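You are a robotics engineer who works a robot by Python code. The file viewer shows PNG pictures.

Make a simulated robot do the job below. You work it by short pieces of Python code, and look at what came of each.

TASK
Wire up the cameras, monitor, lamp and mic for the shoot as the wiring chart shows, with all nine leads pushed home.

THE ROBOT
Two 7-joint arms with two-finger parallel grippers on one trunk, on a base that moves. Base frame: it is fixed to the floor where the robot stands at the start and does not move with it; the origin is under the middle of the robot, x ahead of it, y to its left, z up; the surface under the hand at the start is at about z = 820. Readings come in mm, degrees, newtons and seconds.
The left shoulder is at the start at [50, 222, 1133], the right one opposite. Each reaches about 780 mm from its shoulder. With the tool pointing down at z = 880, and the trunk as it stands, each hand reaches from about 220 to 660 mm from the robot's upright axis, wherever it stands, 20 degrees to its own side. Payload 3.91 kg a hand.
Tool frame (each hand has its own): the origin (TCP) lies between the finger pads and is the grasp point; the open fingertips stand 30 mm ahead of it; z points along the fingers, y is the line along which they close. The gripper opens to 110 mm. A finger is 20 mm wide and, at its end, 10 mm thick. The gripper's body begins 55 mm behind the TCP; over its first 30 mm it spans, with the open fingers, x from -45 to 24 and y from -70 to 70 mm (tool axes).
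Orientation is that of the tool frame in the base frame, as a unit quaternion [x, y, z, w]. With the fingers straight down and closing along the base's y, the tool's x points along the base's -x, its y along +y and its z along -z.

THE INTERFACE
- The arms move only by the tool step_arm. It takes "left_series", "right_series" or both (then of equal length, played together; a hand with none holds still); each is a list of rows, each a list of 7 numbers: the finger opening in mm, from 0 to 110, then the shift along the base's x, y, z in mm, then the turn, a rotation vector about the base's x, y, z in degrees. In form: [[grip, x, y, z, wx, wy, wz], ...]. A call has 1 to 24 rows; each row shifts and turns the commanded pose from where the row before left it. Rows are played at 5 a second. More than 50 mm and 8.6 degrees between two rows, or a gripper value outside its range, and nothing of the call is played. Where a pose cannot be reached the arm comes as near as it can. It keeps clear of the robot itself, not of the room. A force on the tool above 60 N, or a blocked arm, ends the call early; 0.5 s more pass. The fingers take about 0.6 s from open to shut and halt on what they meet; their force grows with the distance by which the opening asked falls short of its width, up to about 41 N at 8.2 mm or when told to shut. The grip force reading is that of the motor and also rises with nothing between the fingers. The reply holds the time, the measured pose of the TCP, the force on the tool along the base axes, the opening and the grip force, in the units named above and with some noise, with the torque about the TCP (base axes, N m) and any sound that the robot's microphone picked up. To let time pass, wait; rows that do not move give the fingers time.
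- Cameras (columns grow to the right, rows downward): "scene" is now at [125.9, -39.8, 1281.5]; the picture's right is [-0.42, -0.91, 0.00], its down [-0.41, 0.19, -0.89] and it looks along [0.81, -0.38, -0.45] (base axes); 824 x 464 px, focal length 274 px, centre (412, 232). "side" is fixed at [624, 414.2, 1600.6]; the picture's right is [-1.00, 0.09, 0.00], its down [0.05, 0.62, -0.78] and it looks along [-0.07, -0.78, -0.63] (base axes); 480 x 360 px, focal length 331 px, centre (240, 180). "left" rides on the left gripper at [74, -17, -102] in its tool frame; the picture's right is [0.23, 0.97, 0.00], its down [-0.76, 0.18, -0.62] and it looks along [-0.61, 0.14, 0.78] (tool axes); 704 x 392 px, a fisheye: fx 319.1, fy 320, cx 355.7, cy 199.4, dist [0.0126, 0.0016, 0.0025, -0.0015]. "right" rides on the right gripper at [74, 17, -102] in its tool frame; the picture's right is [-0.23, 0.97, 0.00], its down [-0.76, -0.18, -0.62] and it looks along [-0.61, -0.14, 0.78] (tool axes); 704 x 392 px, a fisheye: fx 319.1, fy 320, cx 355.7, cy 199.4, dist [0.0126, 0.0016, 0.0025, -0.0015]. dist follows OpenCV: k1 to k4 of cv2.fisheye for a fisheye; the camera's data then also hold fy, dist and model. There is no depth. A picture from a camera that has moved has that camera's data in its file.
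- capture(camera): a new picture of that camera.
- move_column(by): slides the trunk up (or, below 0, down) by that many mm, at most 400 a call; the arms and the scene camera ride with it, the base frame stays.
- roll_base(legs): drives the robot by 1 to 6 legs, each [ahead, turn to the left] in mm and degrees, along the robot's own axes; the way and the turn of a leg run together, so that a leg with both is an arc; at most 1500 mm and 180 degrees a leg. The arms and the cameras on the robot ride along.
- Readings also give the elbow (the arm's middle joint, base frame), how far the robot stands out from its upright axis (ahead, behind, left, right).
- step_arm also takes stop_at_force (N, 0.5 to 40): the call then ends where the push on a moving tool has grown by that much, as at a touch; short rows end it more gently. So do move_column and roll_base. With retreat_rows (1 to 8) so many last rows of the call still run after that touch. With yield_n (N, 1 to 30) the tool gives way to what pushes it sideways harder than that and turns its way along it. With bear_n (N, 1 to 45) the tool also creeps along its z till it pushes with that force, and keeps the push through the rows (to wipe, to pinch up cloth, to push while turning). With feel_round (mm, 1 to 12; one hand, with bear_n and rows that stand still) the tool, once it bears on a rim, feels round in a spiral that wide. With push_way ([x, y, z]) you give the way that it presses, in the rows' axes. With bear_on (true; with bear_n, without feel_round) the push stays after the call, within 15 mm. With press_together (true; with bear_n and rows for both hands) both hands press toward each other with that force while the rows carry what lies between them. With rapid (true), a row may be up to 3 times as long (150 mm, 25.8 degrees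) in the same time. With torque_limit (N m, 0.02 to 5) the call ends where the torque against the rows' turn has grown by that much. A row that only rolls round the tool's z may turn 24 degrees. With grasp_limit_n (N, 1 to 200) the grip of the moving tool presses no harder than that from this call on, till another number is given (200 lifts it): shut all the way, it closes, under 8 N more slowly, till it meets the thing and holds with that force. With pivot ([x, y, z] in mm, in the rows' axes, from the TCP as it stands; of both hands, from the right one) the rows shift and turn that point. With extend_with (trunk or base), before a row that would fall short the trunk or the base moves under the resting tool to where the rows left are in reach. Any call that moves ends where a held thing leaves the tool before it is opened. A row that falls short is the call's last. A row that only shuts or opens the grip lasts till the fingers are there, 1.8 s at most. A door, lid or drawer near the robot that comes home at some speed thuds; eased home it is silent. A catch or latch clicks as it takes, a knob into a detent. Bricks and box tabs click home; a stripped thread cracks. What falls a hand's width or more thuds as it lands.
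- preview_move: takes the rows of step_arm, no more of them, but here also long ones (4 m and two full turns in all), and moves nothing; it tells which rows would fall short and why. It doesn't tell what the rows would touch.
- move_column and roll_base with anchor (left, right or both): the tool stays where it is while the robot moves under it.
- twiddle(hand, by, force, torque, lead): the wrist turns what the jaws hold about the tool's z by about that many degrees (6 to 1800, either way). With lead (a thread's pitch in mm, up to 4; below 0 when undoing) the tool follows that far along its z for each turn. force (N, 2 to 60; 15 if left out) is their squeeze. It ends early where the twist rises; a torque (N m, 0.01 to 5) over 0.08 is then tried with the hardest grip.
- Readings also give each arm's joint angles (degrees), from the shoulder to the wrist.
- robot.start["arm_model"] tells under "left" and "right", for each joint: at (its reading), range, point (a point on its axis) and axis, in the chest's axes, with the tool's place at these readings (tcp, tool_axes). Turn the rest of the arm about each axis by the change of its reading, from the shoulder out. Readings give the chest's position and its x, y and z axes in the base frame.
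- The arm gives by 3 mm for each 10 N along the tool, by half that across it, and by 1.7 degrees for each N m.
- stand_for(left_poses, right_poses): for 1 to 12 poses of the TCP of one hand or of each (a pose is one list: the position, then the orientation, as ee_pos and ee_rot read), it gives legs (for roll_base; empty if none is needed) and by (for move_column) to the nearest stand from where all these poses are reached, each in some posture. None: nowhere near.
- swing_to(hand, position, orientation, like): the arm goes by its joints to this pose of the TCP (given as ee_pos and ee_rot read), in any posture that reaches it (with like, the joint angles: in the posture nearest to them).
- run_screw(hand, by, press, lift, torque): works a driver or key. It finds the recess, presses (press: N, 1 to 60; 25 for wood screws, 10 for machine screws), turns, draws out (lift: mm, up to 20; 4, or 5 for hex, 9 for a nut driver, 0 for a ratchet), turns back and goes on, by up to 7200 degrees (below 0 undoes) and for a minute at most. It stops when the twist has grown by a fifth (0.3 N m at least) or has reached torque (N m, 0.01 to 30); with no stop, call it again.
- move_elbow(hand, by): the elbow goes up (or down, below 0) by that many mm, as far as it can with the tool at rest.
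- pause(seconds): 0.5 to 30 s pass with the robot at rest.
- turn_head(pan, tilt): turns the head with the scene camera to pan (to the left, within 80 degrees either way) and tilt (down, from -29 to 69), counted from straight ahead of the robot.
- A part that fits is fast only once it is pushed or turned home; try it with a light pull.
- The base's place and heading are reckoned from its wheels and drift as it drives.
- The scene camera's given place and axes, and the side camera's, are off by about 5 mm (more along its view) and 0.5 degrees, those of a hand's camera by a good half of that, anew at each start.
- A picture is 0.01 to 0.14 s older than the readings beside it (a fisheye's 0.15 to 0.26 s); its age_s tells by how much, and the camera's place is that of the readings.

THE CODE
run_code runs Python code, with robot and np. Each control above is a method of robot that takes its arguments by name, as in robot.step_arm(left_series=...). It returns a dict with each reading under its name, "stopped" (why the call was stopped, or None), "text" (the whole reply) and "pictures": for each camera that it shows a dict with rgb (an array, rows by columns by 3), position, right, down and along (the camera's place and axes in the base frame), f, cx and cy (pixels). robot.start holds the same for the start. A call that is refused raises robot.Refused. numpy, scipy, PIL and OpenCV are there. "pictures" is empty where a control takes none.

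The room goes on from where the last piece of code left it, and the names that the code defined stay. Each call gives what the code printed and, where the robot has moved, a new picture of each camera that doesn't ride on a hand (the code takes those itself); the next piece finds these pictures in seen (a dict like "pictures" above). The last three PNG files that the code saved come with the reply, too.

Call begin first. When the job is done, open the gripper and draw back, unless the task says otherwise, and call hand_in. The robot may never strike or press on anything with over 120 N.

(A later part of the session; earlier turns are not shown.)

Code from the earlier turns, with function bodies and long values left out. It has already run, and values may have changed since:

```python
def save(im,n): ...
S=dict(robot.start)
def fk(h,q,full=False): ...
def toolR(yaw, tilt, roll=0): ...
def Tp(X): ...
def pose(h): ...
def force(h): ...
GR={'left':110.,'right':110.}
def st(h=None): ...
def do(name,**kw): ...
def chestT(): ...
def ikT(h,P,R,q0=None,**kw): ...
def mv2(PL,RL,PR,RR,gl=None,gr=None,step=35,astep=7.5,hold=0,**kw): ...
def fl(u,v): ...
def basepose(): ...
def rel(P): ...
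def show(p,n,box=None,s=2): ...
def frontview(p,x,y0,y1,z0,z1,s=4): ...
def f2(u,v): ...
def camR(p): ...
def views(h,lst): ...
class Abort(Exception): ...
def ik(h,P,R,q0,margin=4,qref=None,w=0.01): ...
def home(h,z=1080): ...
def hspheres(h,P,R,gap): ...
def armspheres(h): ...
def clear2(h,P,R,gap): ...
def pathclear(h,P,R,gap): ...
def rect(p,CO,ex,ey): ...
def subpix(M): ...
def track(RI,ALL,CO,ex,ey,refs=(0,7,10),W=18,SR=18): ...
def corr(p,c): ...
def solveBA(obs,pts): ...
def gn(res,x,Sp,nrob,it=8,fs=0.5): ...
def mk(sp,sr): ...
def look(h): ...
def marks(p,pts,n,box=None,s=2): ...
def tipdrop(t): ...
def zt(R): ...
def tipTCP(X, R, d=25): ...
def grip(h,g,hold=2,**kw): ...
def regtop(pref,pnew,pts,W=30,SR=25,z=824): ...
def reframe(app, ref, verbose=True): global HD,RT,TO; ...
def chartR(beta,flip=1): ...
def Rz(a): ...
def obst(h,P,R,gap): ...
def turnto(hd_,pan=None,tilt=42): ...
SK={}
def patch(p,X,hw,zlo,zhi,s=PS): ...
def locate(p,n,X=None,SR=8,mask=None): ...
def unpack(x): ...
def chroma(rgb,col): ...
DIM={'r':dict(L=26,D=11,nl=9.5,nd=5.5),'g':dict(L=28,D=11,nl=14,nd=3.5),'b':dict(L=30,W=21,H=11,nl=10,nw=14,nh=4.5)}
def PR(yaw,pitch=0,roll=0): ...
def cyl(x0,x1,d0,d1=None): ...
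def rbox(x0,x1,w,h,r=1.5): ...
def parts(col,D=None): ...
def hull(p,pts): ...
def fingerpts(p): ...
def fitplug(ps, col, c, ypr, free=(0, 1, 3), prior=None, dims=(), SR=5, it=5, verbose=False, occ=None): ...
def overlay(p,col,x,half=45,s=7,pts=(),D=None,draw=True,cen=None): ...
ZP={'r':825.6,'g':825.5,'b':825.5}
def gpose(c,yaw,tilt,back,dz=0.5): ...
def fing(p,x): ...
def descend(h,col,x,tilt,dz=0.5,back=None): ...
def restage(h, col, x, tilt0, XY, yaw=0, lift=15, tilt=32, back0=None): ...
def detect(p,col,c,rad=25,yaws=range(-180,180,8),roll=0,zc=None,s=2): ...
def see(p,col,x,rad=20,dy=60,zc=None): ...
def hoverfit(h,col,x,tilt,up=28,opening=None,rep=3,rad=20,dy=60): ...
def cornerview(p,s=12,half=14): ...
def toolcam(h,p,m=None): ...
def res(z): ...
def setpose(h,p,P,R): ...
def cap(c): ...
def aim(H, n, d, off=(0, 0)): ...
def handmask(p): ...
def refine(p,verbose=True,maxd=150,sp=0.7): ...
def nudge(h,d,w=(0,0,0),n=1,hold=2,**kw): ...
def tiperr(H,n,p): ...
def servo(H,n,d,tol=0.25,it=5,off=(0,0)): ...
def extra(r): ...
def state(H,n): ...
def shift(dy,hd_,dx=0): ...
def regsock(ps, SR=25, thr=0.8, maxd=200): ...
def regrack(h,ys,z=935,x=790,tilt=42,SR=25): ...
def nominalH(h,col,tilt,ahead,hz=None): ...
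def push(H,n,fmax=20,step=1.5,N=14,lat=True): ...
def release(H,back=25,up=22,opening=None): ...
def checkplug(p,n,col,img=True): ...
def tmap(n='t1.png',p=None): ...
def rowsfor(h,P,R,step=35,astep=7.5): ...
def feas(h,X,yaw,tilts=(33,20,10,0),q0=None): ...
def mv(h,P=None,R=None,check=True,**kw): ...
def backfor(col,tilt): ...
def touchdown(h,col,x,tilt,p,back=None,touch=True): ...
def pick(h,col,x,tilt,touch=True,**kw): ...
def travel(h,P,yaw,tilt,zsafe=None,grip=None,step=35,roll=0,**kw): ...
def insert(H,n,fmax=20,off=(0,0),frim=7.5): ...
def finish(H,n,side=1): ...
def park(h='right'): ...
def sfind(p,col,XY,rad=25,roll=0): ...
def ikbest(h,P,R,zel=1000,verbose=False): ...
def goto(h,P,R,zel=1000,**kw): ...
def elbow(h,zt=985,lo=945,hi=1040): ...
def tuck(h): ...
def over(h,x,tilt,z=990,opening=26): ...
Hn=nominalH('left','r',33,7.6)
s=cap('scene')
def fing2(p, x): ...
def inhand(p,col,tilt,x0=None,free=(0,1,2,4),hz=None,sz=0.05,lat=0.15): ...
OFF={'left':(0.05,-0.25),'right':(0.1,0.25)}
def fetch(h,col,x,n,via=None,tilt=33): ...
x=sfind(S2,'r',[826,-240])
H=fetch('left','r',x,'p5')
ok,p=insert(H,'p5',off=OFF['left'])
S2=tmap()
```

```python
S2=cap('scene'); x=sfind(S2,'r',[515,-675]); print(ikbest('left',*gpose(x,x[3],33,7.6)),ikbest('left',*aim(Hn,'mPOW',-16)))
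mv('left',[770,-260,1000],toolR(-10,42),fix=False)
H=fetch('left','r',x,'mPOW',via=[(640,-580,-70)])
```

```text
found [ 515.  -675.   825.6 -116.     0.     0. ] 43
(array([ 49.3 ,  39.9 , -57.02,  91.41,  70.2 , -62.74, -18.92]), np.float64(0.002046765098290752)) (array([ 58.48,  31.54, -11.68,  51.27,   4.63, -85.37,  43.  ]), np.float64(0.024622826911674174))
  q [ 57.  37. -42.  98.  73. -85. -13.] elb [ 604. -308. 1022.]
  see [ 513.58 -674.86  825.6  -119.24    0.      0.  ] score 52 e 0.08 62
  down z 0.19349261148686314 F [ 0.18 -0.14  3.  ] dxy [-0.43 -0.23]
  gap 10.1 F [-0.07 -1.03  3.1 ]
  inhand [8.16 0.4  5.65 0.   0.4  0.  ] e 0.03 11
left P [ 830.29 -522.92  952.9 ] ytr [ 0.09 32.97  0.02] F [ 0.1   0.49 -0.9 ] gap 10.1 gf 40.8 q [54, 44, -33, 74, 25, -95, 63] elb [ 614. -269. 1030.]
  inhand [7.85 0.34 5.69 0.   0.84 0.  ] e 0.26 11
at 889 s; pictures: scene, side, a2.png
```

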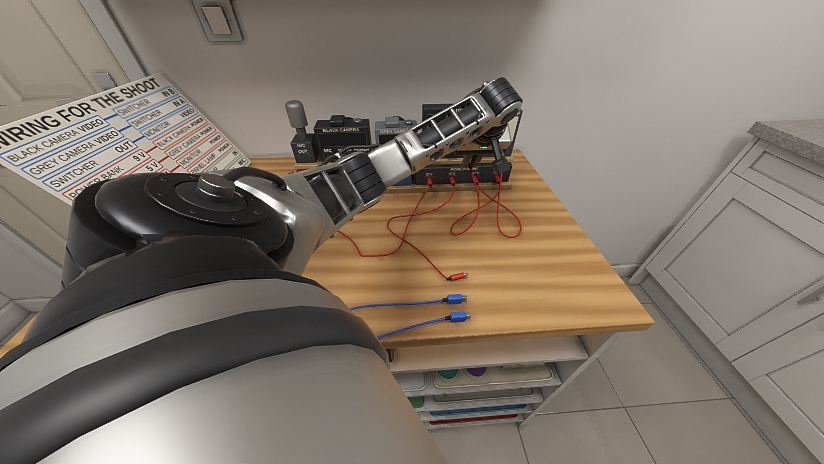

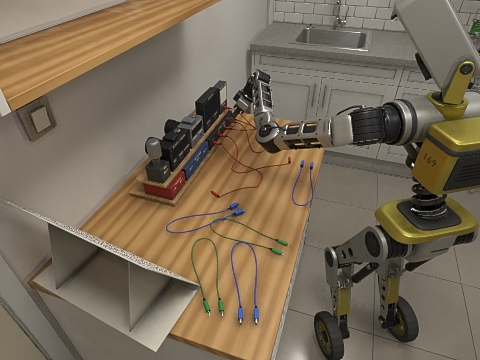

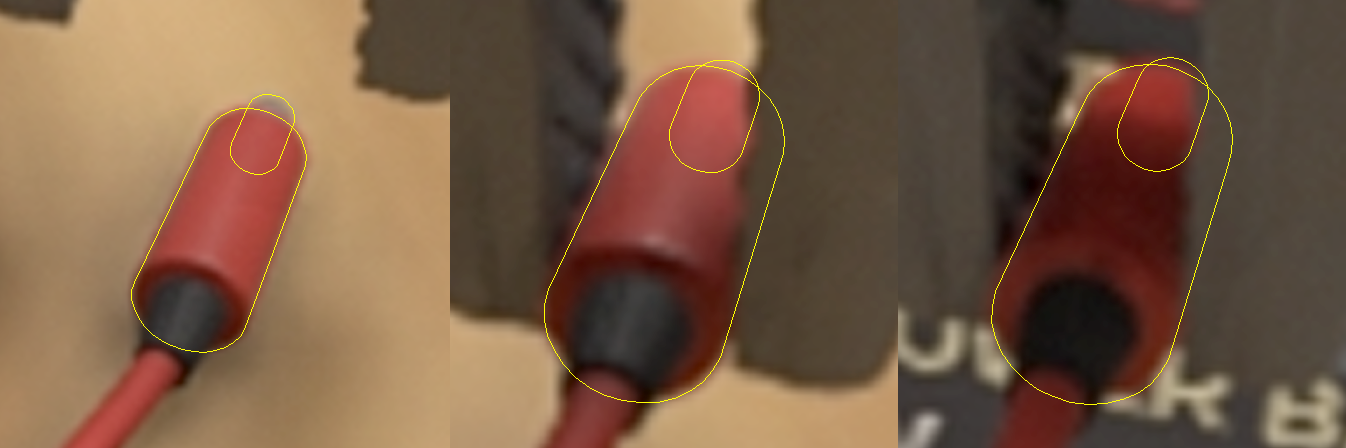

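```python
ok,p=insert(H,'mPOW',off=OFF['left']); print(ok)
if ok: save(finish(H,'mPOW',side=1),'a1.png')
```

```text
refine [('p5', 0.97, [0.3, -0.8]), ('p12', 0.98, [-0.0, -0.9]), ('p15', 0.97, [-0.3, -0.8]), ('mVID', 0.85, [0.2, -0.5]), ('lamp', 0.96, [-0.2, -0.5])] dP [ 0.4  -0.02  0.32]
  err [-7.24  0.12 -0.88] rot [-0.04  0.07 -0.02] F [ 0.49  0.12 -0.6 ]
  err [-0.25 -0.28  0.57] rot [-0.08  0.09 -0.04] F [-0.   -0.22  0.5 ]
  err [-0.24 -0.3  -0.75] rot [-0.06  0.07 -0.09] F [-0.18  0.14 -0.5 ]
  err [-0.05  0.62  0.23] rot [-0.09  0.05 -0.05] F [ 0.36 -0.05  0.2 ]
  tip [-1.49  0.61 -0.52] F [-0.05 -0.36 -0.2 ] M [ 0.    0.   -0.02] gap 10.1
  tip [-0.37  0.04 -0.44] F [0.55 0.7  0.4 ] M [-0.02  0.06 -0.02] gap 10.1
  tip [ 1.24 -0.03 -0.55] F [-2.58  0.77 -0.4 ] M [0.01 0.05 0.02] gap 10.1
  tip [ 1.75 -0.06 -0.57] F [-3.6   1.06 -0.3 ] M [0.02 0.11 0.08] gap 10.1
  tip [ 2.72 -0.09 -0.46] F [-5.85  0.66 -1.  ] M [0.04 0.15 0.03] gap 10.1
  tip [ 3.17 -0.11 -0.36] F [-7.03  1.98 -0.4 ] M [0.04 0.21 0.05] gap 10.1
  tip [ 3.91 -0.08 -0.47] F [-8.08  0.7   0.  ] M [0.04 0.23 0.05] gap 10.1
  tip [ 6.33 -0.08 -0.55] F [-7.77  0.52  0.2 ] M [0.02 0.21 0.03] gap 10.1
  >>  | heard: snap
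  tip [ 8.26 -0.11 -0.4 ] F [-7.46  0.56 -0.2 ] M [0.01 0.15 0.04] gap 10.1
  tip [ 8.48 -0.1  -0.45] F [-9.46  1.05 -0.3 ] M [0.02 0.23 0.01] gap 10.1
  tip [ 8.55 -0.09 -0.39] F [-11.95   1.63  -0.5 ] M [0.02 0.34 0.01] gap 10.1
  tip [ 8.66 -0.16 -0.49] F [-16.26   1.14  -0.5 ] M [0.04 0.44 0.06] gap 10.1
  tip [ 8.58 -0.17 -0.49] F [-18.67   1.33   0.1 ] M [0.06 0.45 0.  ] gap 10.1
  tip [ 8.69 -0.2  -0.5 ] F [-23.34   2.77   1.6 ] M [0.07 0.57 0.07] gap 10.1
  snap True depth 8.7 of 9.5
True
  check mPOW gap to panel 0.7 yaw,pitch [1.19 1.73] e 0.25 52 refs 7
at 918 s; pictures: scene, side, a1.png
```

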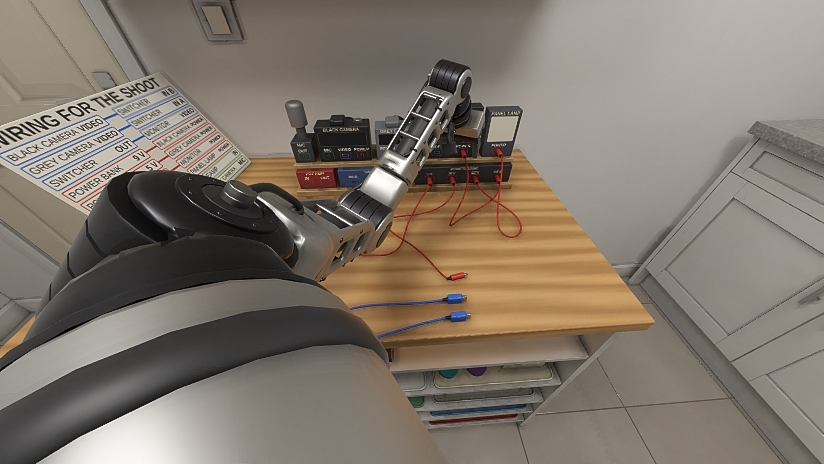

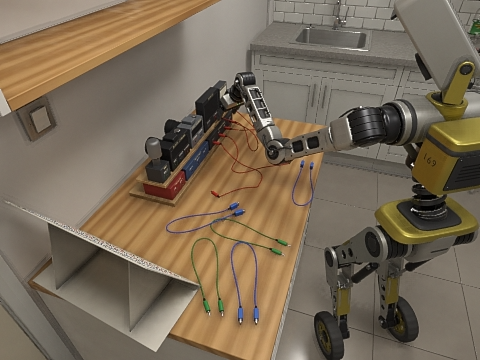

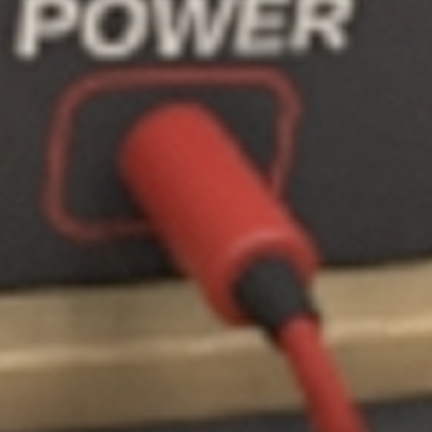

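```python
mv('left',[780,-480,1000],toolR(-25,35),fix=False)
goto('left',[520,-450,980],toolR(-88,10)); BV=[]
mv('left',[506,-455,885],toolR(-88,5),grip=100); BV.append(look('left')); st('left')
mv('left',[530,-445,885],toolR(-150,15)); BV.append(look('left')); st('left')
mv('left',[490,-445,885],toolR(-180,30)); BV.append(look('left')); st('left')
x0=np.array([523,-440,830.5,-90,0,90.])
x,e,n,D=fitplug(BV,'b',x0[:3],x0[3:],free=(0,1,2,3,5),dims=('L','W','H'),SR=6,occ=fing,it=7); print(x,e,n,D)
save(np.vstack([np.hstack([overlay(p,'b',x,D=D,s=4,half=58,draw=d) for p in BV]) for d in(True,False)]),'a1.png')
```

```text
left P [ 506.81 -455.33  883.  ] ytr [-87.81   4.71   0.06] F [ 0.17 -0.36 -0.2 ] gap 99.6 gf 0.0 q [38, 60, -48, 130, 66, -96, 28] elb [ 617. -175. 1028.]
left P [ 530.78 -444.96  886.6 ] ytr [-150.09   15.2     0.2 ] F [ 0.01  0.45 -0.2 ] gap 99.6 gf 0.1 q [36, 71, -45, 123, 84, -82, -48] elb [ 619. -133. 1063.]
left P [ 490.27 -444.25  885.4 ] ytr [-179.96   30.15    0.13] F [ 0.76 -0.19  0.4 ] gap 99.6 gf 0.0 q [36, 64, -45, 116, 98, -88, -80] elb [ 620. -156. 1043.]
[ 521.02 -437.51  830.16  -89.83    0.     96.73] 0.17285881999333882 262 {'L': np.float64(26.298910531514004), 'W': np.float64(17.702713558231554), 'H': np.float64(10.240920872892655), 'nl': 10, 'nw': 14, 'nh': 4.5}
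at 932 s; pictures: scene, side, a1.png
```

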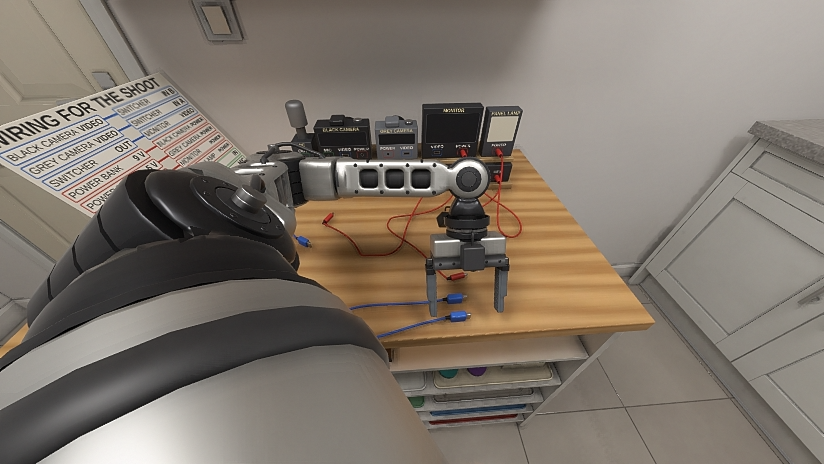

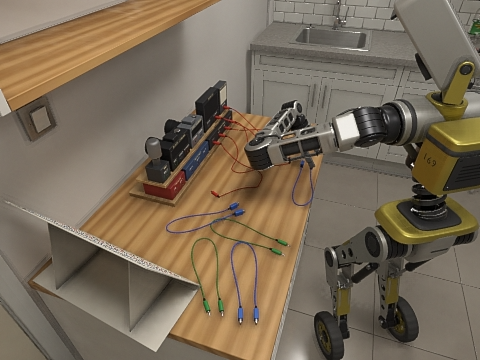

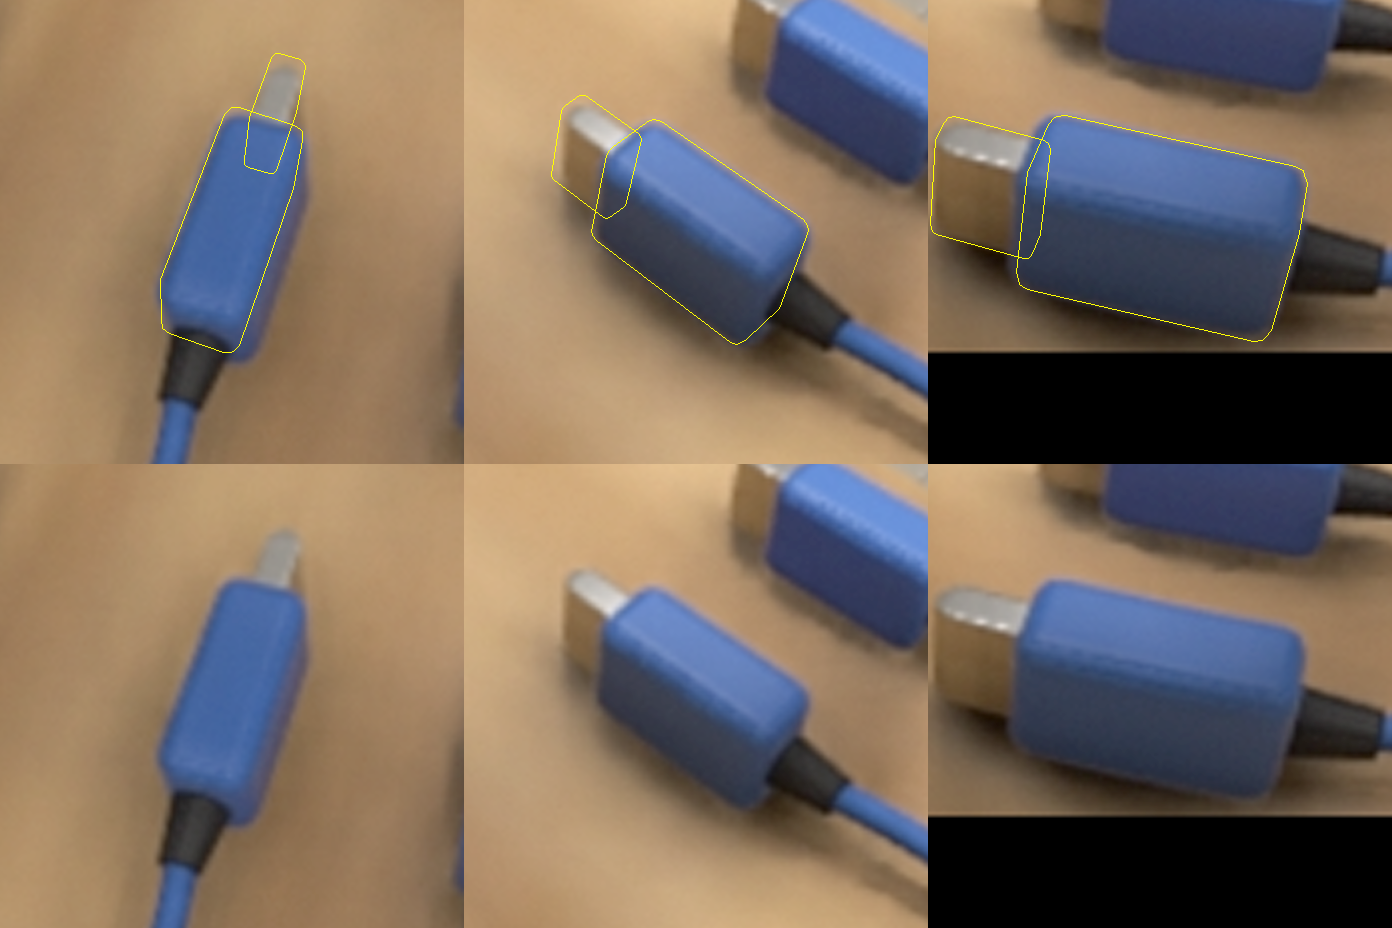

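```python
def parts(col,D=None):
    D=D or DIM[col]; L=D['L']
    if col=='b': return rbox(-L/2,L/2,D['W'],D['H'],D.get('r',2.2)),rbox(L/2-2,L/2+D['nl'],D['nw'],D['nh'],1.0),cyl(-L/2-9,-L/2,5,8)
    return cyl(-L/2,L/2,D['D']),np.vstack([cyl(L/2,L/2+D['nl']-1.5,D['nd']),cyl(L/2+D['nl'],L/2+D['nl'],D['nd']-2.4)]),cyl(-L/2-8,-L/2,5,8)
DIM['b'].update(L=27,W=20,H=10.5,nl=9,r=2.2)
ims=[]
for p in BV:
    x1,e,n,D=fitplug([p],'b',[521,-437.5,830],[-90,0,90],free=(0,1,3),dims=('L','W','H') if p is BV[1] else ('L',),SR=5,occ=fing,it=6); print(x1,e,n,D); ims.append(overlay(p,'b',x1,D=D,s=4,half=58))
save(np.hstack(ims),'a1.png')
def tipover(h,x,side,tilt=15,hz=13,dist=13):
    # side=+1: the plug falls to its left
    l=Rz(x[3])@[0,1,0]; gap=50; P,R=gpose(x,x[3],tilt,5,hz); P=P+side*l*(gap/2-5.25-3.5)
    mv(h,P+[0,0,25],R,grip=gap,fix=False); mv(h,P,R,step=8,hold=1)
    nudge(h,side*l*dist,n=8,hold=3); F=force(h); nudge(h,[0,0,25],n=3,hold=2); print('  tip F',F)
    y=np.array(x); y[:3]=np.r_[(x[:3]+side*l*15)[:2],ZP['b']]; y[5]=0; return y
travel('left',[521,-437,900],-90,15,zsafe=900)
y=tipover('left',np.array([521,-437.5,830,-90,0,90.]),+1)
p=look('left'); show(p,'a2.png',(200,120,520,392),3.5)
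```

```text
[ 519.9  -436.44  830.    -90.06    0.     90.  ] 0.3809857789417497 80 {'L': np.float64(26.707776718957476), 'W': 20, 'H': 10.5, 'nl': 9, 'nw': 14, 'nh': 4.5, 'r': 2.2}
[ 521.14 -436.77  830.    -89.26    0.     90.  ] 0.08597220227213236 81 {'L': np.float64(26.571799988017343), 'W': np.float64(20.274931035656433), 'H': np.float64(10.2053723078434), 'nl': 9, 'nw': 14, 'nh': 4.5, 'r': 2.2}
[ 521.08 -437.96  830.    -89.36    0.     90.  ] 0.17579844662057684 100 {'L': np.float64(26.95490011698947), 'W': 20, 'H': 10.5, 'nl': 9, 'nw': 14, 'nh': 4.5, 'r': 2.2}
  tip F [-0.21  0.45  0.  ]
at 944 s; pictures: scene, side, a1.png, a2.png
```

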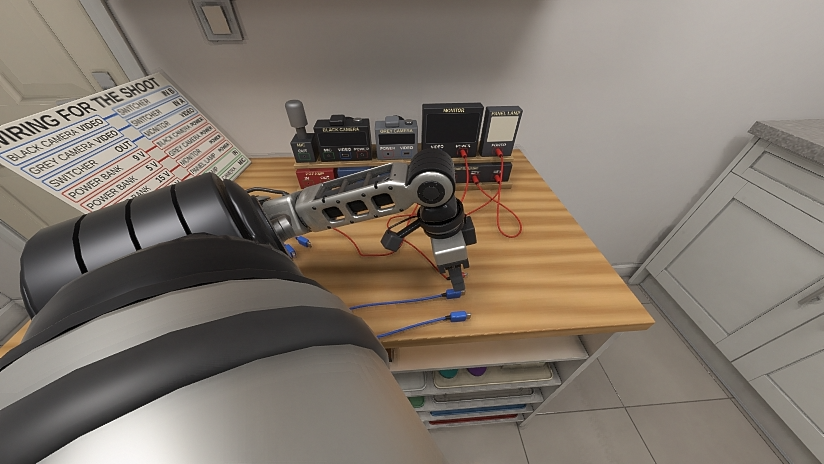

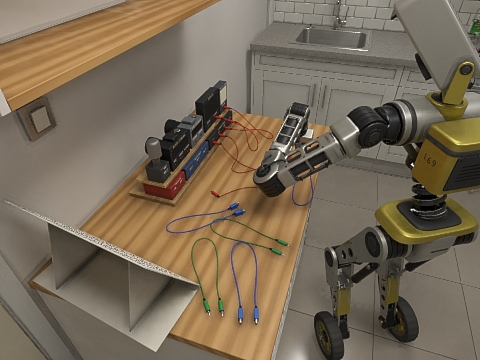

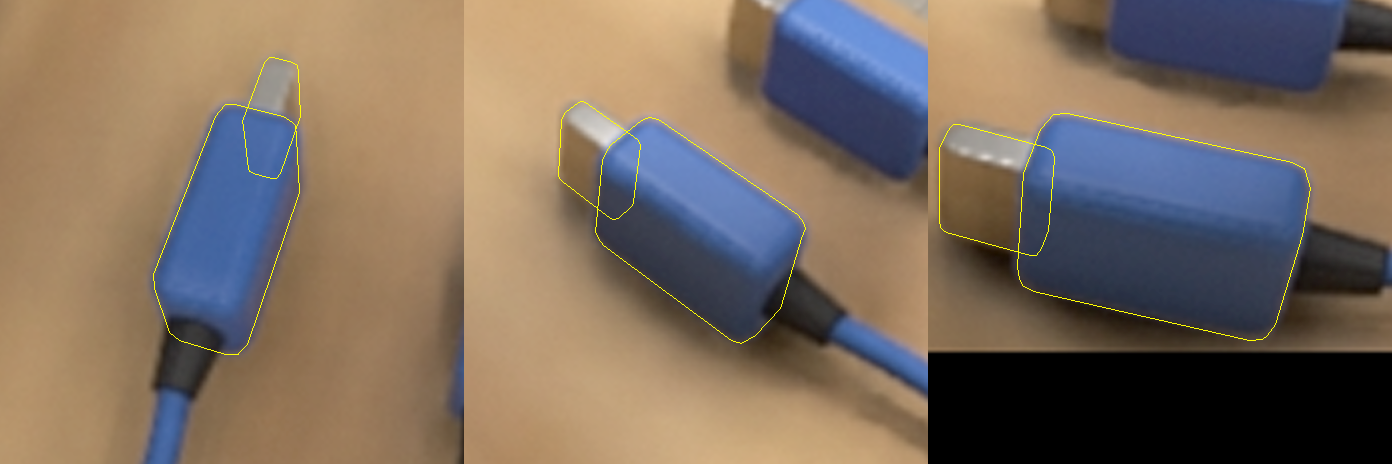

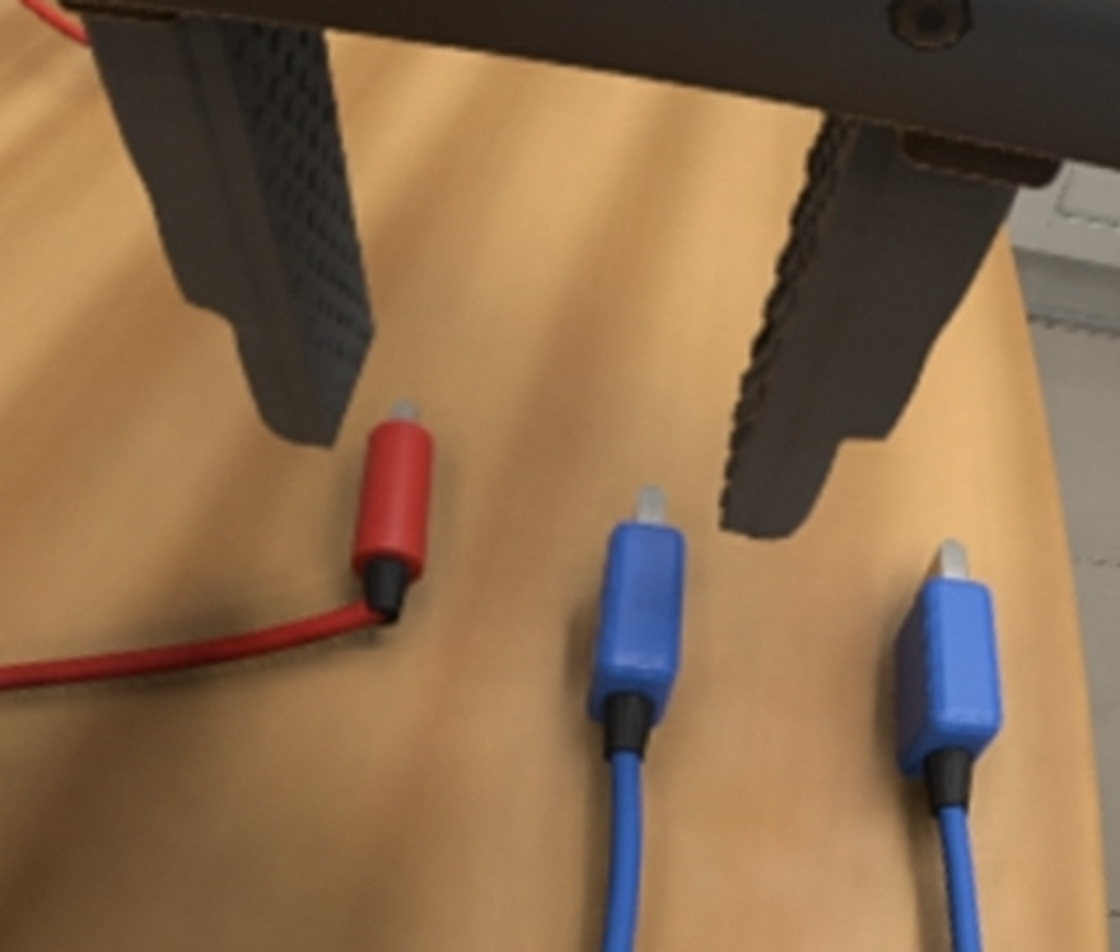

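```python
DIM['b'].update(L=26.7,W=20.2,H=10.3); ZP['b']=825.15; ZE=830.1
def edgepose(c,yaw,roll,tilt=0):
    # plug centre c (on edge at roll 0); finger tips reach 1 mm past the centre
    R=toolR(yaw,tilt,roll); return np.array(c,float)-29*R[:,2]-1.0*(Rz(yaw)@[1,0,0]),R
def layflat(h,x,XY,yaw,roll=50,opening=24,via=None):
    x=np.array(x,float)
    for k in range(2):
        P,R=edgepose(x[:3],x[3],0); mv(h,P+[0,0,28],R,grip=opening,fix=False); p=look(h)
        y,e,n=see(p,'b',x,zc=ZE); d=np.linalg.norm(y[:2]-x[:2]); x=y
        if e>0.5 or n<25: save(overlay(p,'b',y),'a1.png'); raise Abort('bad fit')
        if d<5: break
    P,R=edgepose(x[:3],x[3],0); mv(h,P+[0,0,12],R,fix=False,step=10); mv(h,P,R,step=5,hold=1,fix=False)
    grip(h,12,hold=0); grip(h,0); print('  gap',S[h+'_finger_gap'])
    if abs(S[h+'_finger_gap']-9.3)>1.5: raise Abort('odd gap')
    nudge(h,[0,0,25],n=4,hold=0)
    for v in(via or []): P,R=edgepose([v[0],v[1],ZE+30],v[2],0); travel(h,P,v[2],0,step=15)
    P,R=edgepose([*XY,ZE+30],yaw,0); travel(h,P,yaw,0,step=15)
    P,R=edgepose([*XY,ZE+25],yaw,roll); mv(h,P,R,step=10,astep=5,fix=False,mino=-5)
    a=np.radians(abs(roll)); zc=820+max(15*np.sin(a)+1*np.cos(a),10*np.cos(a)+5.2*np.sin(a))+2.0
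    P,R=edgepose([*XY,zc],yaw,roll); mv(h,P,R,step=5,fix=False,hold=2,mino=-25); print('  F',force(h))
    return R
def letfall(h,R):
    GR[h]=16.; nudge(h,[0,0,2.0],hold=3); p1=cap(h)
    nudge(h,-R[:,2]*18,n=6,hold=2); nudge(h,[0,0,25],n=3,hold=2); return p1
R=layflat('left',[530,-437,ZE,-90,0,90],[570,-350],-80); st('left')
p=cap('left'); show(p,'a1.png',(200,120,520,392),3)
p1=letfall('left',R); show(p1,'a2.png',(200,120,520,392),3)
mv('left',[575,-340,885],toolR(-80,20),grip=34,fix=False); p=look('left'); show(p,'a3.png',(200,120,520,392),3)
```

```text
see [ 532.19 -436.54  830.1   -87.77    0.     90.  ] score 43 e 0.43 77
  gap 10.5
  F [ 0.45 -0.01  0.  ]
left P [ 548.73 -353.99  852.2 ] ytr [-80.68  -0.59  50.01] F [ 0.45 -0.01  0.  ] gap 10.5 gf 41.6 q [86, 49, -134, 139, 40, -113, 79] elb [ 636. -278. 1113.]
  >>  | left hand out of reach, approached as far as the arm can: row 3 (row 3: joint 4, 6 at its end (1 is at the shoulder); short by 4.0 mm and 0.0 degrees)
Traceback (most recent call last):
  File "code89", line 29, in <module>
    mv('left',[575,-340,885],toolR(-80,20),grip=34,fix=False); p=look('left'); show(p,'a3.png',(200,120,520,392),3)
    ~~^^^^^^^^^^^^^^^^^^^^^^^^^^^^^^^^^^^^^^^^^^^^^^^^^^^^^^^
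  File "code64", line 7, in mv
    if 'every row is in reach' not in t: raise Abort('preview: '+t[:260])
                                         ^^^^^^^^^^^^^^^^^^^^^^^^^^^^^^^^
Abort: preview: left hand would fall short: row 1, 2, 3, 4, 5, 6, 7, 8 (row 1: joint 4, 6 at its end (1 is at the shoulder); short by 5.0 mm and 6.0 degrees; another posture of the arm reaches the last pose; with extend_with the robot looks for a place from which the rows are
at 961 s; pictures: scene, side, a1.png, a2.png
```

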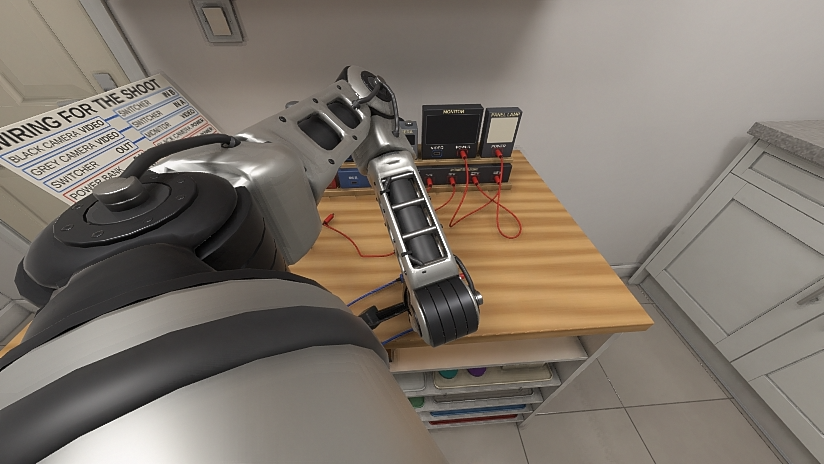

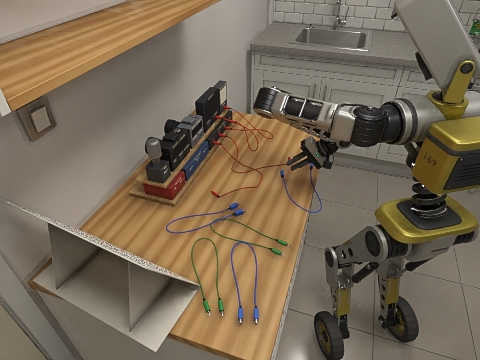

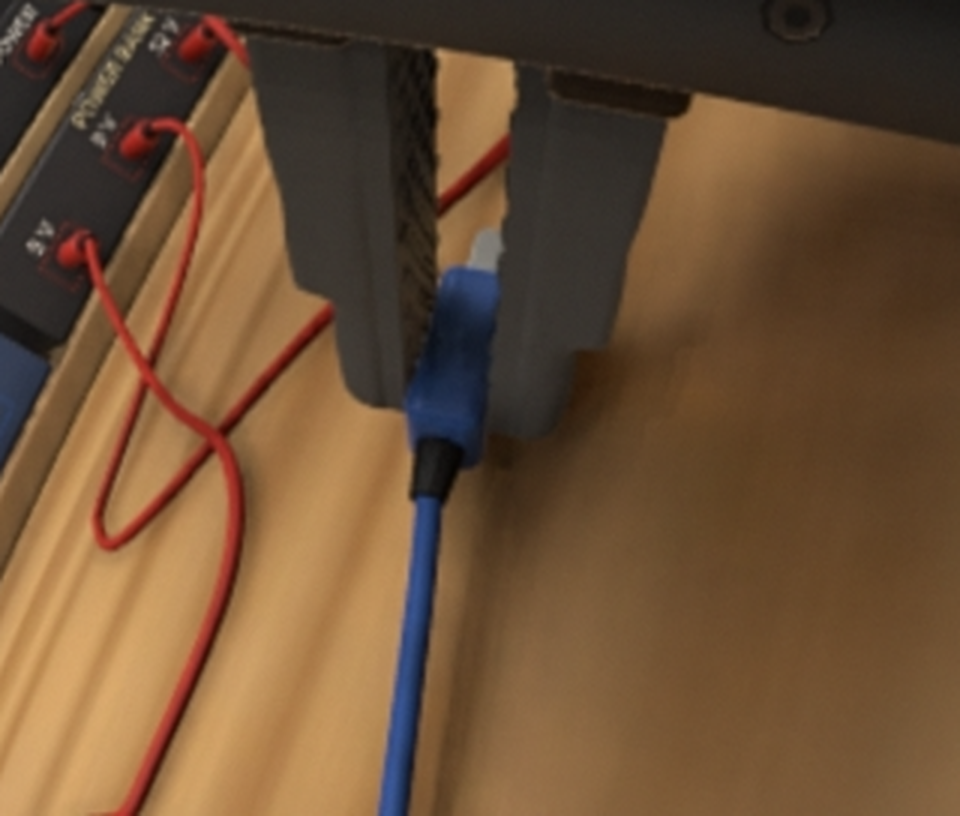

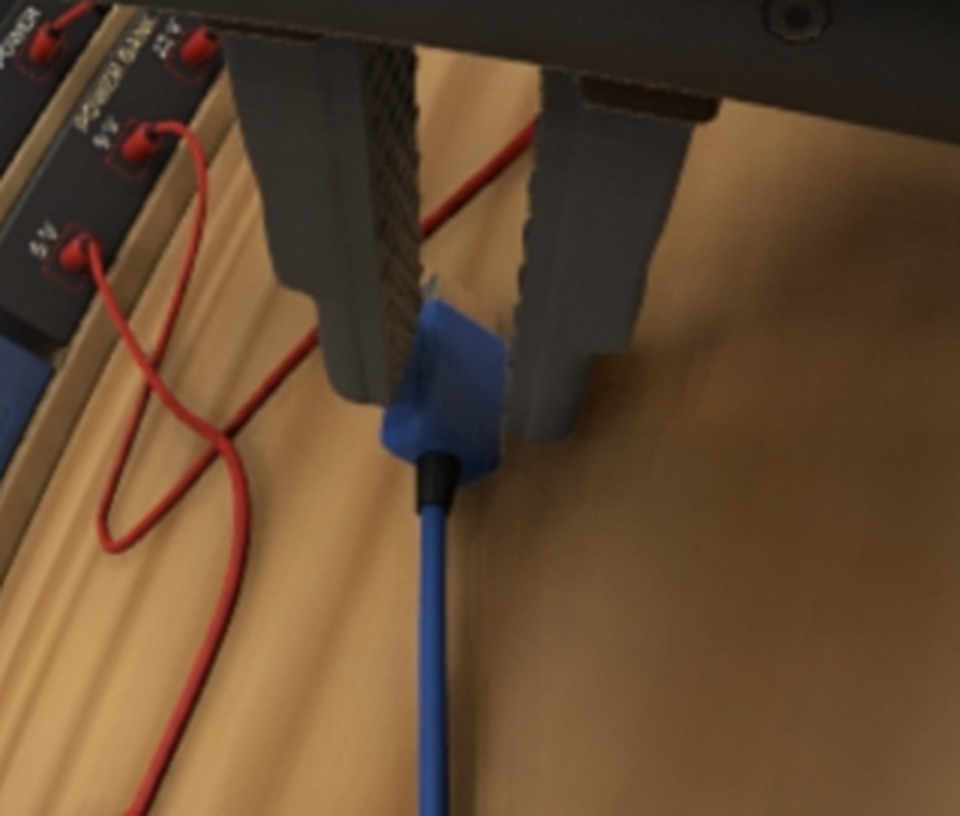

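```python
st('left'); P,R=pose('left')
mv('left',P+[90,0,60],R,fix=False); mv('left',P+[130,0,120],R,fix=False); st('left')
tuck('left'); turnto(28,pan=-5); st()
S2=cap('scene'); show(S2,'a1.png',(100,100,700,420),2)
```

```text
left P [ 535.56 -356.8   887.4 ] ytr [-80.68  -0.59  50.01] F [-0.59 -0.39  0.8 ] gap 15.7 gf 0.0 q [91, 46, -133, 144, 48, -115, 82] elb [ 635. -290. 1136.]
left P [ 666.62 -359.17 1006.4 ] ytr [-80.76  -0.55  50.12] F [-0.45 -0.21  0.1 ] gap 15.7 gf 0.1 q [120, 80, -126, 139, 47, -110, 30] elb [ 624. -118. 1168.]
  posture differs [ 26.  55.  12. 130.  62. -95.  21.] [88.5, 89.6, -64.9, 128.3, 79.2, -65.2, 32.7]
left P [ 333.19  211.5  1099.6 ] ytr [20.45 49.95  0.02] F [-0.31  0.19  0.7 ] gap 15.7 gf 0.0 q [88, 90, -65, 128, 79, -65, 33] elb [ -76.  193. 1127.]
right P [ 671.41 -359.   1099.8 ] ytr [40.5  50.03  0.05] F [-0.03  0.54 -0.5 ] gap 70.3 gf 0.1 q [15, 92, 8, 128, 80, -63, 33] elb [ 448. -705. 1133.]
base [ 132.09 -292.06] 30.3 out [469.0, 293.0, 582.0, 583.0] chest [ 130.42 -290.87 1118.7 ] travel [-361.0, 122.0] t 973.7
at 974 s; pictures: scene, side, a1.png
```

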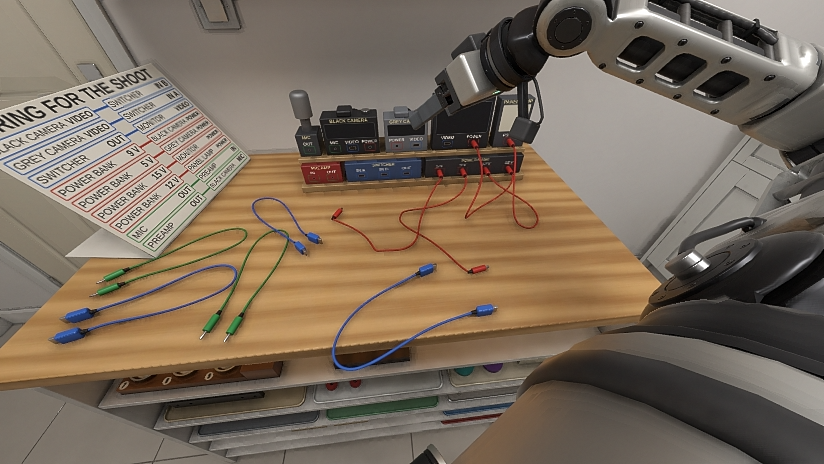

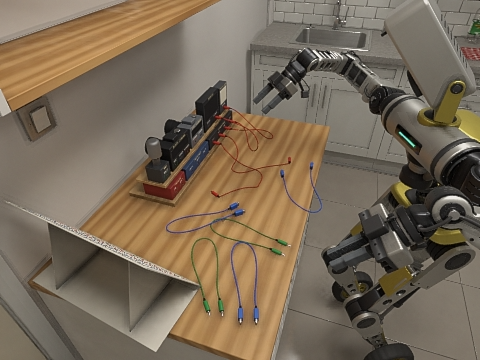

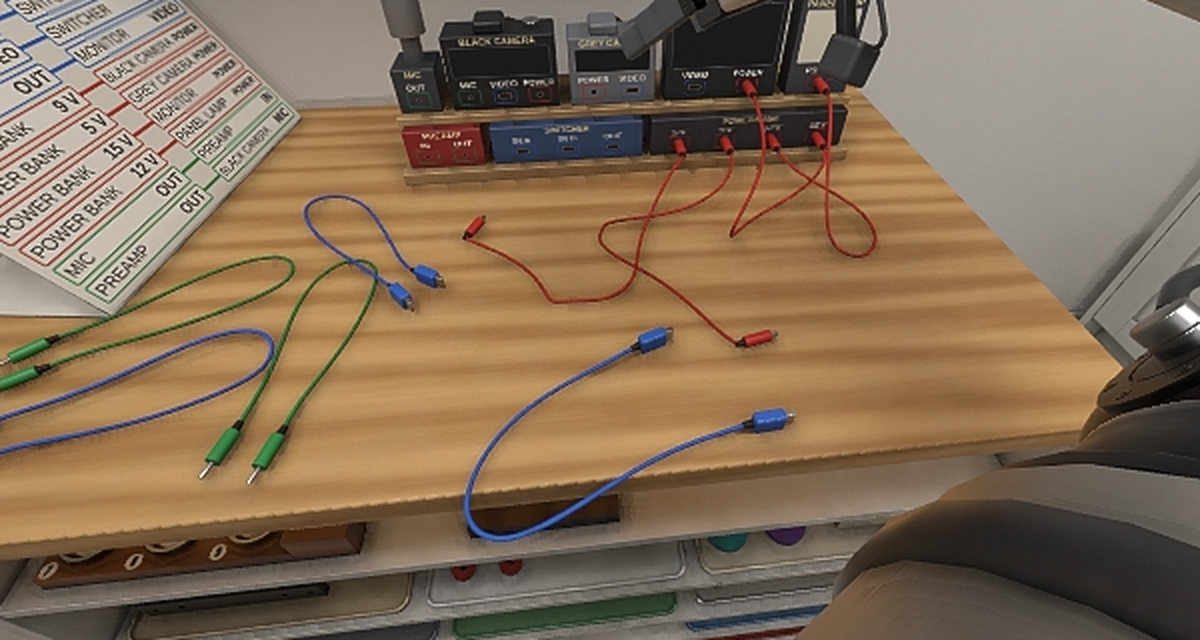

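```python
do('move_column',by=30)
goto('right',[740,-330,1010],toolR(0,42)); regrack('right',[-350,-250],z=955,x=770,SR=35); elbow('right'); regrack('right',[-250,-400],z=955,x=770,SR=6); st()
GD=24.6; GZ=6.0   # giver: finger centre ahead of body centre; finger tips past the axis
def giverpose(c,yaw,roll):
    R=toolR(yaw,0,roll); return np.array(c,float)+GD*(Rz(yaw)@[1,0,0])-(30-GZ)*R[:,2],R
def takerpose(c,Rp,tilt=33,ahead=8.0,hz=5.6):
    # Rp: plug frame (x nose, y width, z up as the taker will hold it)
    P,R=gpose([0,0],0,tilt,0,0); return np.array(c)+Rp@(P-[ahead,0,820+hz]),Rp@R
for c,yaw,ro in(([620,-200,930],25,45),([600,-230,930],10,45),([620,-200,930],0,45),([600,-200,920],20,35),([580,-200,920],30,45)):
    Pg,Rg=giverpose(c,yaw,-ro); Pk,Rk=takerpose(c,PR(yaw,0,90-ro)); qg,eg=ikbest('left',Pg,Rg); qk,ek=ikbest('right',Pk,Rk); cc,C=chestT()
    a,ra=hspheres('left',Pg,Rg,5); b,rb=hspheres('right',Pk,Rk,34); D_=np.linalg.norm(a[:,None]-b[None],axis=2)-ra[:,None]-rb[None]
    print(c,yaw,ro,'L',qg.round(),round(eg,1),(C@fk('left',qg,True)[2][3]+cc).round(),'R',qk.round(),round(ek,1),(C@fk('right',qk,True)[2][3]+cc).round(),'clear',D_[8:,8:].min().round(),D_[:8,8:].min().round(),D_[8:,:8].min().round(),D_[:8,:8].min().round())
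print(ikbest('left',*giverpose([585,-350,830],-68,0)))
```

```text
regsock 19 [ 0.1  28.23  1.73] res 0.57 0.8
regsock 17 [-0.08 -0.25  0.2 ] res 0.1 0.6
left P [ 349.34  202.11 1130.7 ] ytr [18.72 50.1   0.18] F [ 0.14  0.17 -0.1 ] gap 15.7 gf 0.0 q [88, 90, -64, 128, 79, -65, 33] elb [ -59.  197. 1156.]
right P [ 768.72 -398.4   955.2 ] ytr [-0.1  41.74  0.09] F [-0.15  0.59  0.3 ] gap 109.9 gf 0.0 q [34, 58, -28, 109, 32, -85, 57] elb [ 492. -636. 1019.]
base [ 131.57 -294.01] 28.3 out [567.0, 293.0, 582.0, 544.0] chest [ 129.43 -294.61 1148.2 ] travel [-391.0, 92.0] t 982.7
[620, -200, 930] 25 45 L [ 58.  -3. -47.  65.  72. -77.  44.] 0.0 [ 310.   20. 1004.] R [ 23.  54. -29. 123.  61. -53.  63.] 0.0 [ 470. -631.  988.] clear 43.0 64.0 43.0 5.0
[600, -230, 930] 10 45 L [ 63.  -7. -52.  56.  82. -80.  31.] 0.0 [ 327.    5. 1026.] R [ 16.  59. -29. 136.  37. -56.  92.] 0.0 [ 454. -657. 1000.] clear 43.0 64.0 43.0 5.0
[620, -200, 930] 0 45 L [ 79. -15. -73.  22. 113. -83.   4.] 0.0 [ 357.  -27. 1101.] R [ 34.  54. -48. 132.  24. -66. 110.] 0.0 [ 493. -612. 1000.] clear 43.0 64.0 43.0 5.0
[600, -200, 920] 20 35 L [ 63.  -3. -55.  64.  73. -82.  46.] 0.0 [ 320.   24. 1025.] R [ 15.  59. -31. 127.  53. -37.  76.] 0.0 [ 452. -656.  996.] clear 43.0 64.0 43.0 5.0
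[580, -200, 920] 30 45 L [ 61.  11. -64.  83.  79. -64.  61.] 0.0 [ 280.   83. 1012.] R [ 19.  56. -29. 128.  61. -50.  61.] 0.0 [ 460. -643.  990.] clear 43.0 64.0 43.0 5.0
(array([ 70.1 , -21.  , -89.99,  62.73,  69.02, -70.77, -12.31]), np.float64(71.53440317731834))
at 983 s; pictures: scene, side
```

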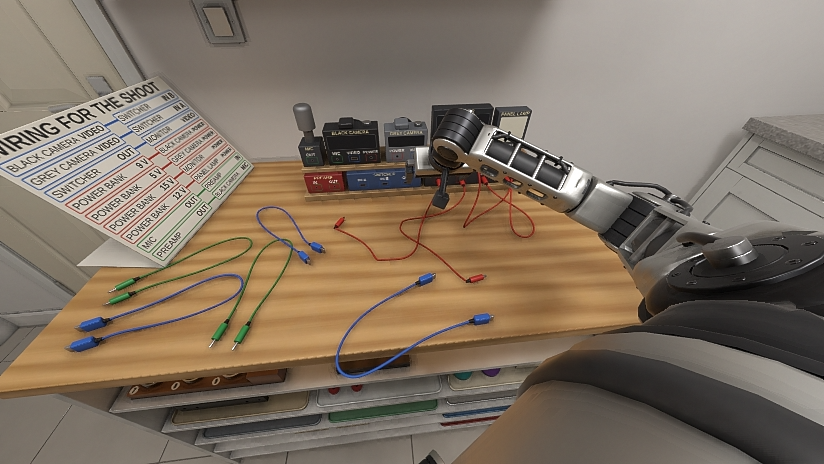

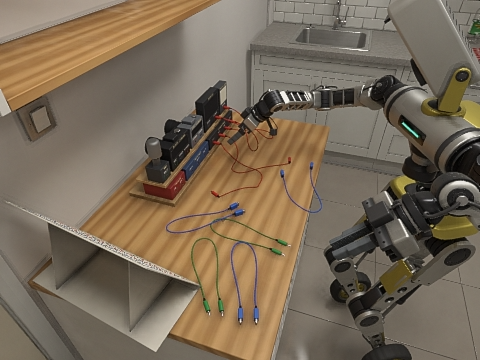

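```python
def overe(h,P,R,z=985,opening=24):
    P=np.array(P,float).copy(); P[2]=z; P0,R0=pose(h)
    if P0[2]<z-15: mv(h,[min(P0[0],800),P0[1],z],R0,fix=False)
    goto(h,P,R); grip(h,opening,hold=0); elbow(h); print('  q',np.round(S[h+'_joint angles']),'elb',Tp(S[h+'_elbow']).round())
def seeedge(p,x,rad=20,dy=60):
    y,e,n=see(p,'b',x,rad,dy,zc=ZE)
    y2,e2,n2,_=fitplug([p],'b',y[:3],y[3:],free=(0,1,3,5),prior=lambda v:[(v[5]-90)/6*.15],SR=3,occ=fing); print('   roll-free',y2,round(e2,2))
    return y2,e2,n2
def stage_edge(h,x,XY,yaw,tilt=0,via=None,opening=24):
    x=np.array(x,float); overe(h,*edgepose(x[:3],x[3],0,tilt))
    for k in range(3):
        P,R=edgepose(x[:3],x[3],0,tilt); mv(h,P+[0,0,28],R,grip=opening,fix=False); p=look(h)
        y,e,n=seeedge(p,x); d=np.linalg.norm(y[:2]-x[:2]); x=y
        if e>0.5 or n<25: save(overlay(p,'b',y),'a1.png'); raise Abort('bad fit')
        if d<5: break
    P,R=edgepose(x[:3],x[3],0,tilt); mv(h,P+[0,0,12],R,fix=False,step=10); mv(h,P-[0,0,3],R,step=5,hold=1,fix=False)
    grip(h,12,hold=0); grip(h,0); print('  gap',S[h+'_finger_gap'])
    if abs(S[h+'_finger_gap']-10)>1.5: raise Abort('odd gap')
    nudge(h,[0,0,28],n=4,hold=0)
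    for v in(via or []): P,R=edgepose([v[0],v[1],ZE+25],v[2],0,tilt); travel(h,P,v[2],tilt,step=15)
    P,R=edgepose([*XY,ZE+25],yaw,0,tilt); travel(h,P,yaw,tilt,step=15)
    P,R=edgepose([*XY,ZE-2.3],yaw,0,tilt); mv(h,P,R,step=6,hold=2,fix=False); grip(h,13,hold=1); grip(h,24,hold=1); nudge(h,[0,0,30],n=3,hold=1)
    p=look(h); y,e,n=seeedge(p,np.r_[XY,ZE,yaw,0,90]); save(overlay(p,'b',y,s=5),'a1.png'); return y
S2=cap('scene'); x=sfind(S2,'b',[585,-350],rad=40,roll=90)
xs=stage_edge('right',x,[600,-185],-25)
mv('right',[640,-330,1000],toolR(10,30),fix=False); st('right')
```

```text
found [ 582.  -353.   830.5  -76.     0.    90. ] 41
  q [  53.   57.  -39.  121.   82. -115.  158.] elb [ 524. -607. 1057.]
  see [ 580.53 -349.84  830.1   -69.83    0.     90.  ] score 48 e 0.25 75
   roll-free [ 579.99 -350.52  830.1   -69.22    0.     83.35] 0.15
  gap 10.9
  see [ 596.78 -198.77  830.1    -1.37    0.     90.  ] score 36 e 0.2 43
   roll-free [ 598.   -200.85  830.1    -1.73    0.    109.28] 0.2
right P [ 639.69 -329.12 1000.9 ] ytr [ 9.76 29.7  -0.53] F [-0.39  0.16  1.1 ] gap 23.6 gf 0.0 q [66, 63, -59, 128, 58, -97, 74] elb [ 529. -624. 1100.]
at 1005 s; pictures: scene, side, a1.png
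```

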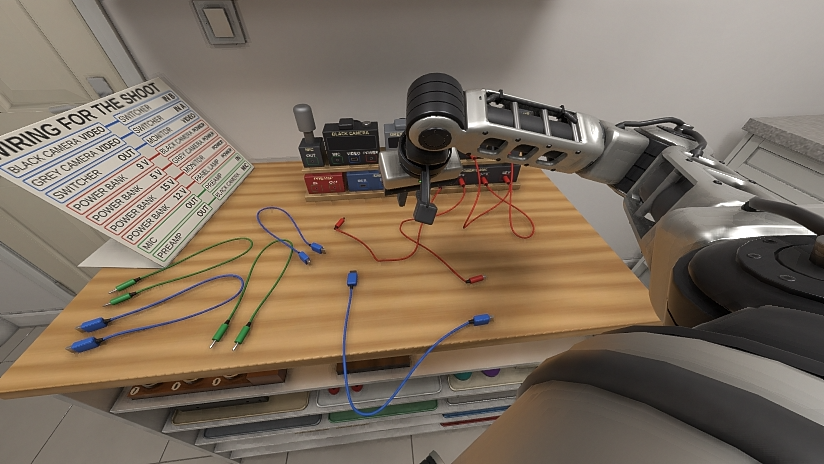

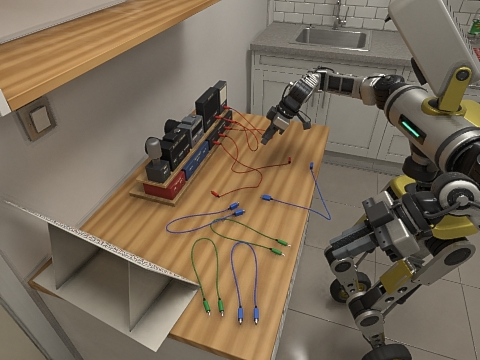

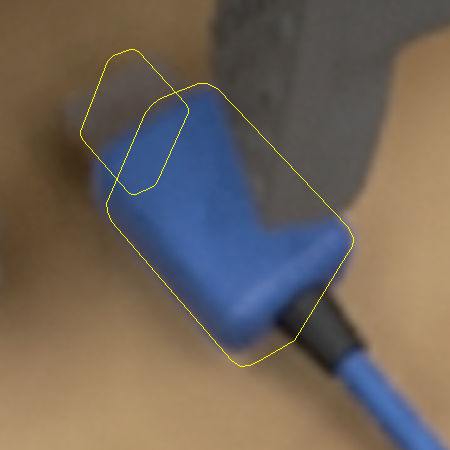

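```python
xs=np.array([597,-200,ZP['b'],-2,0,0.])
P,R=gpose(xs,0,10,5); travel('right',P+[0,0,35],0,10,grip=44); pA=look('right')
y,e,n=see(pA,'b',xs); y2,e2,n2,D=fitplug([pA],'b',y[:3],y[3:],free=(0,1,3,5),dims=('L','W'),SR=3,occ=fing); print(y2,e2,n2,D)
P,R=gpose(xs,50,25,5); mv('right',P+[0,0,30],R,grip=70); pB=look('right')
y3,e3,n3,D3=fitplug([pB],'b',y[:3],y[3:],free=(0,1,3,4,5),SR=5,occ=fing); print(y3,e3,n3)
save(np.hstack([overlay(pA,'b',y2,s=5,D=D),overlay(pB,'b',y3,s=5),overlay(pB,'b',y3,s=5,draw=False)]),'a1.png'); st('right')
```

```text
see [ 600.73 -202.89  825.15   -3.8     0.      0.  ] score 50 e 0.55 83
[ 601.13 -203.55  825.15   -2.07    0.      0.8 ] 0.1609360610606307 79 {'L': np.float64(27.744830851744297), 'W': np.float64(18.56681370614218), 'H': 10.3, 'nl': 9, 'nw': 14, 'nh': 4.5, 'r': 2.2}
[ 601.95 -202.96  825.15   -7.32    7.16   -8.09] 0.16740802973820768 80
right P [ 591.73 -207.46  883.3 ] ytr [50.18 24.66 -0.16] F [1.04 0.12 0.4 ] gap 69.5 gf 0.1 q [54, 46, -67, 117, 50, -79, 43] elb [ 536. -556. 1028.]
at 1013 s; pictures: scene, side, a1.png
```

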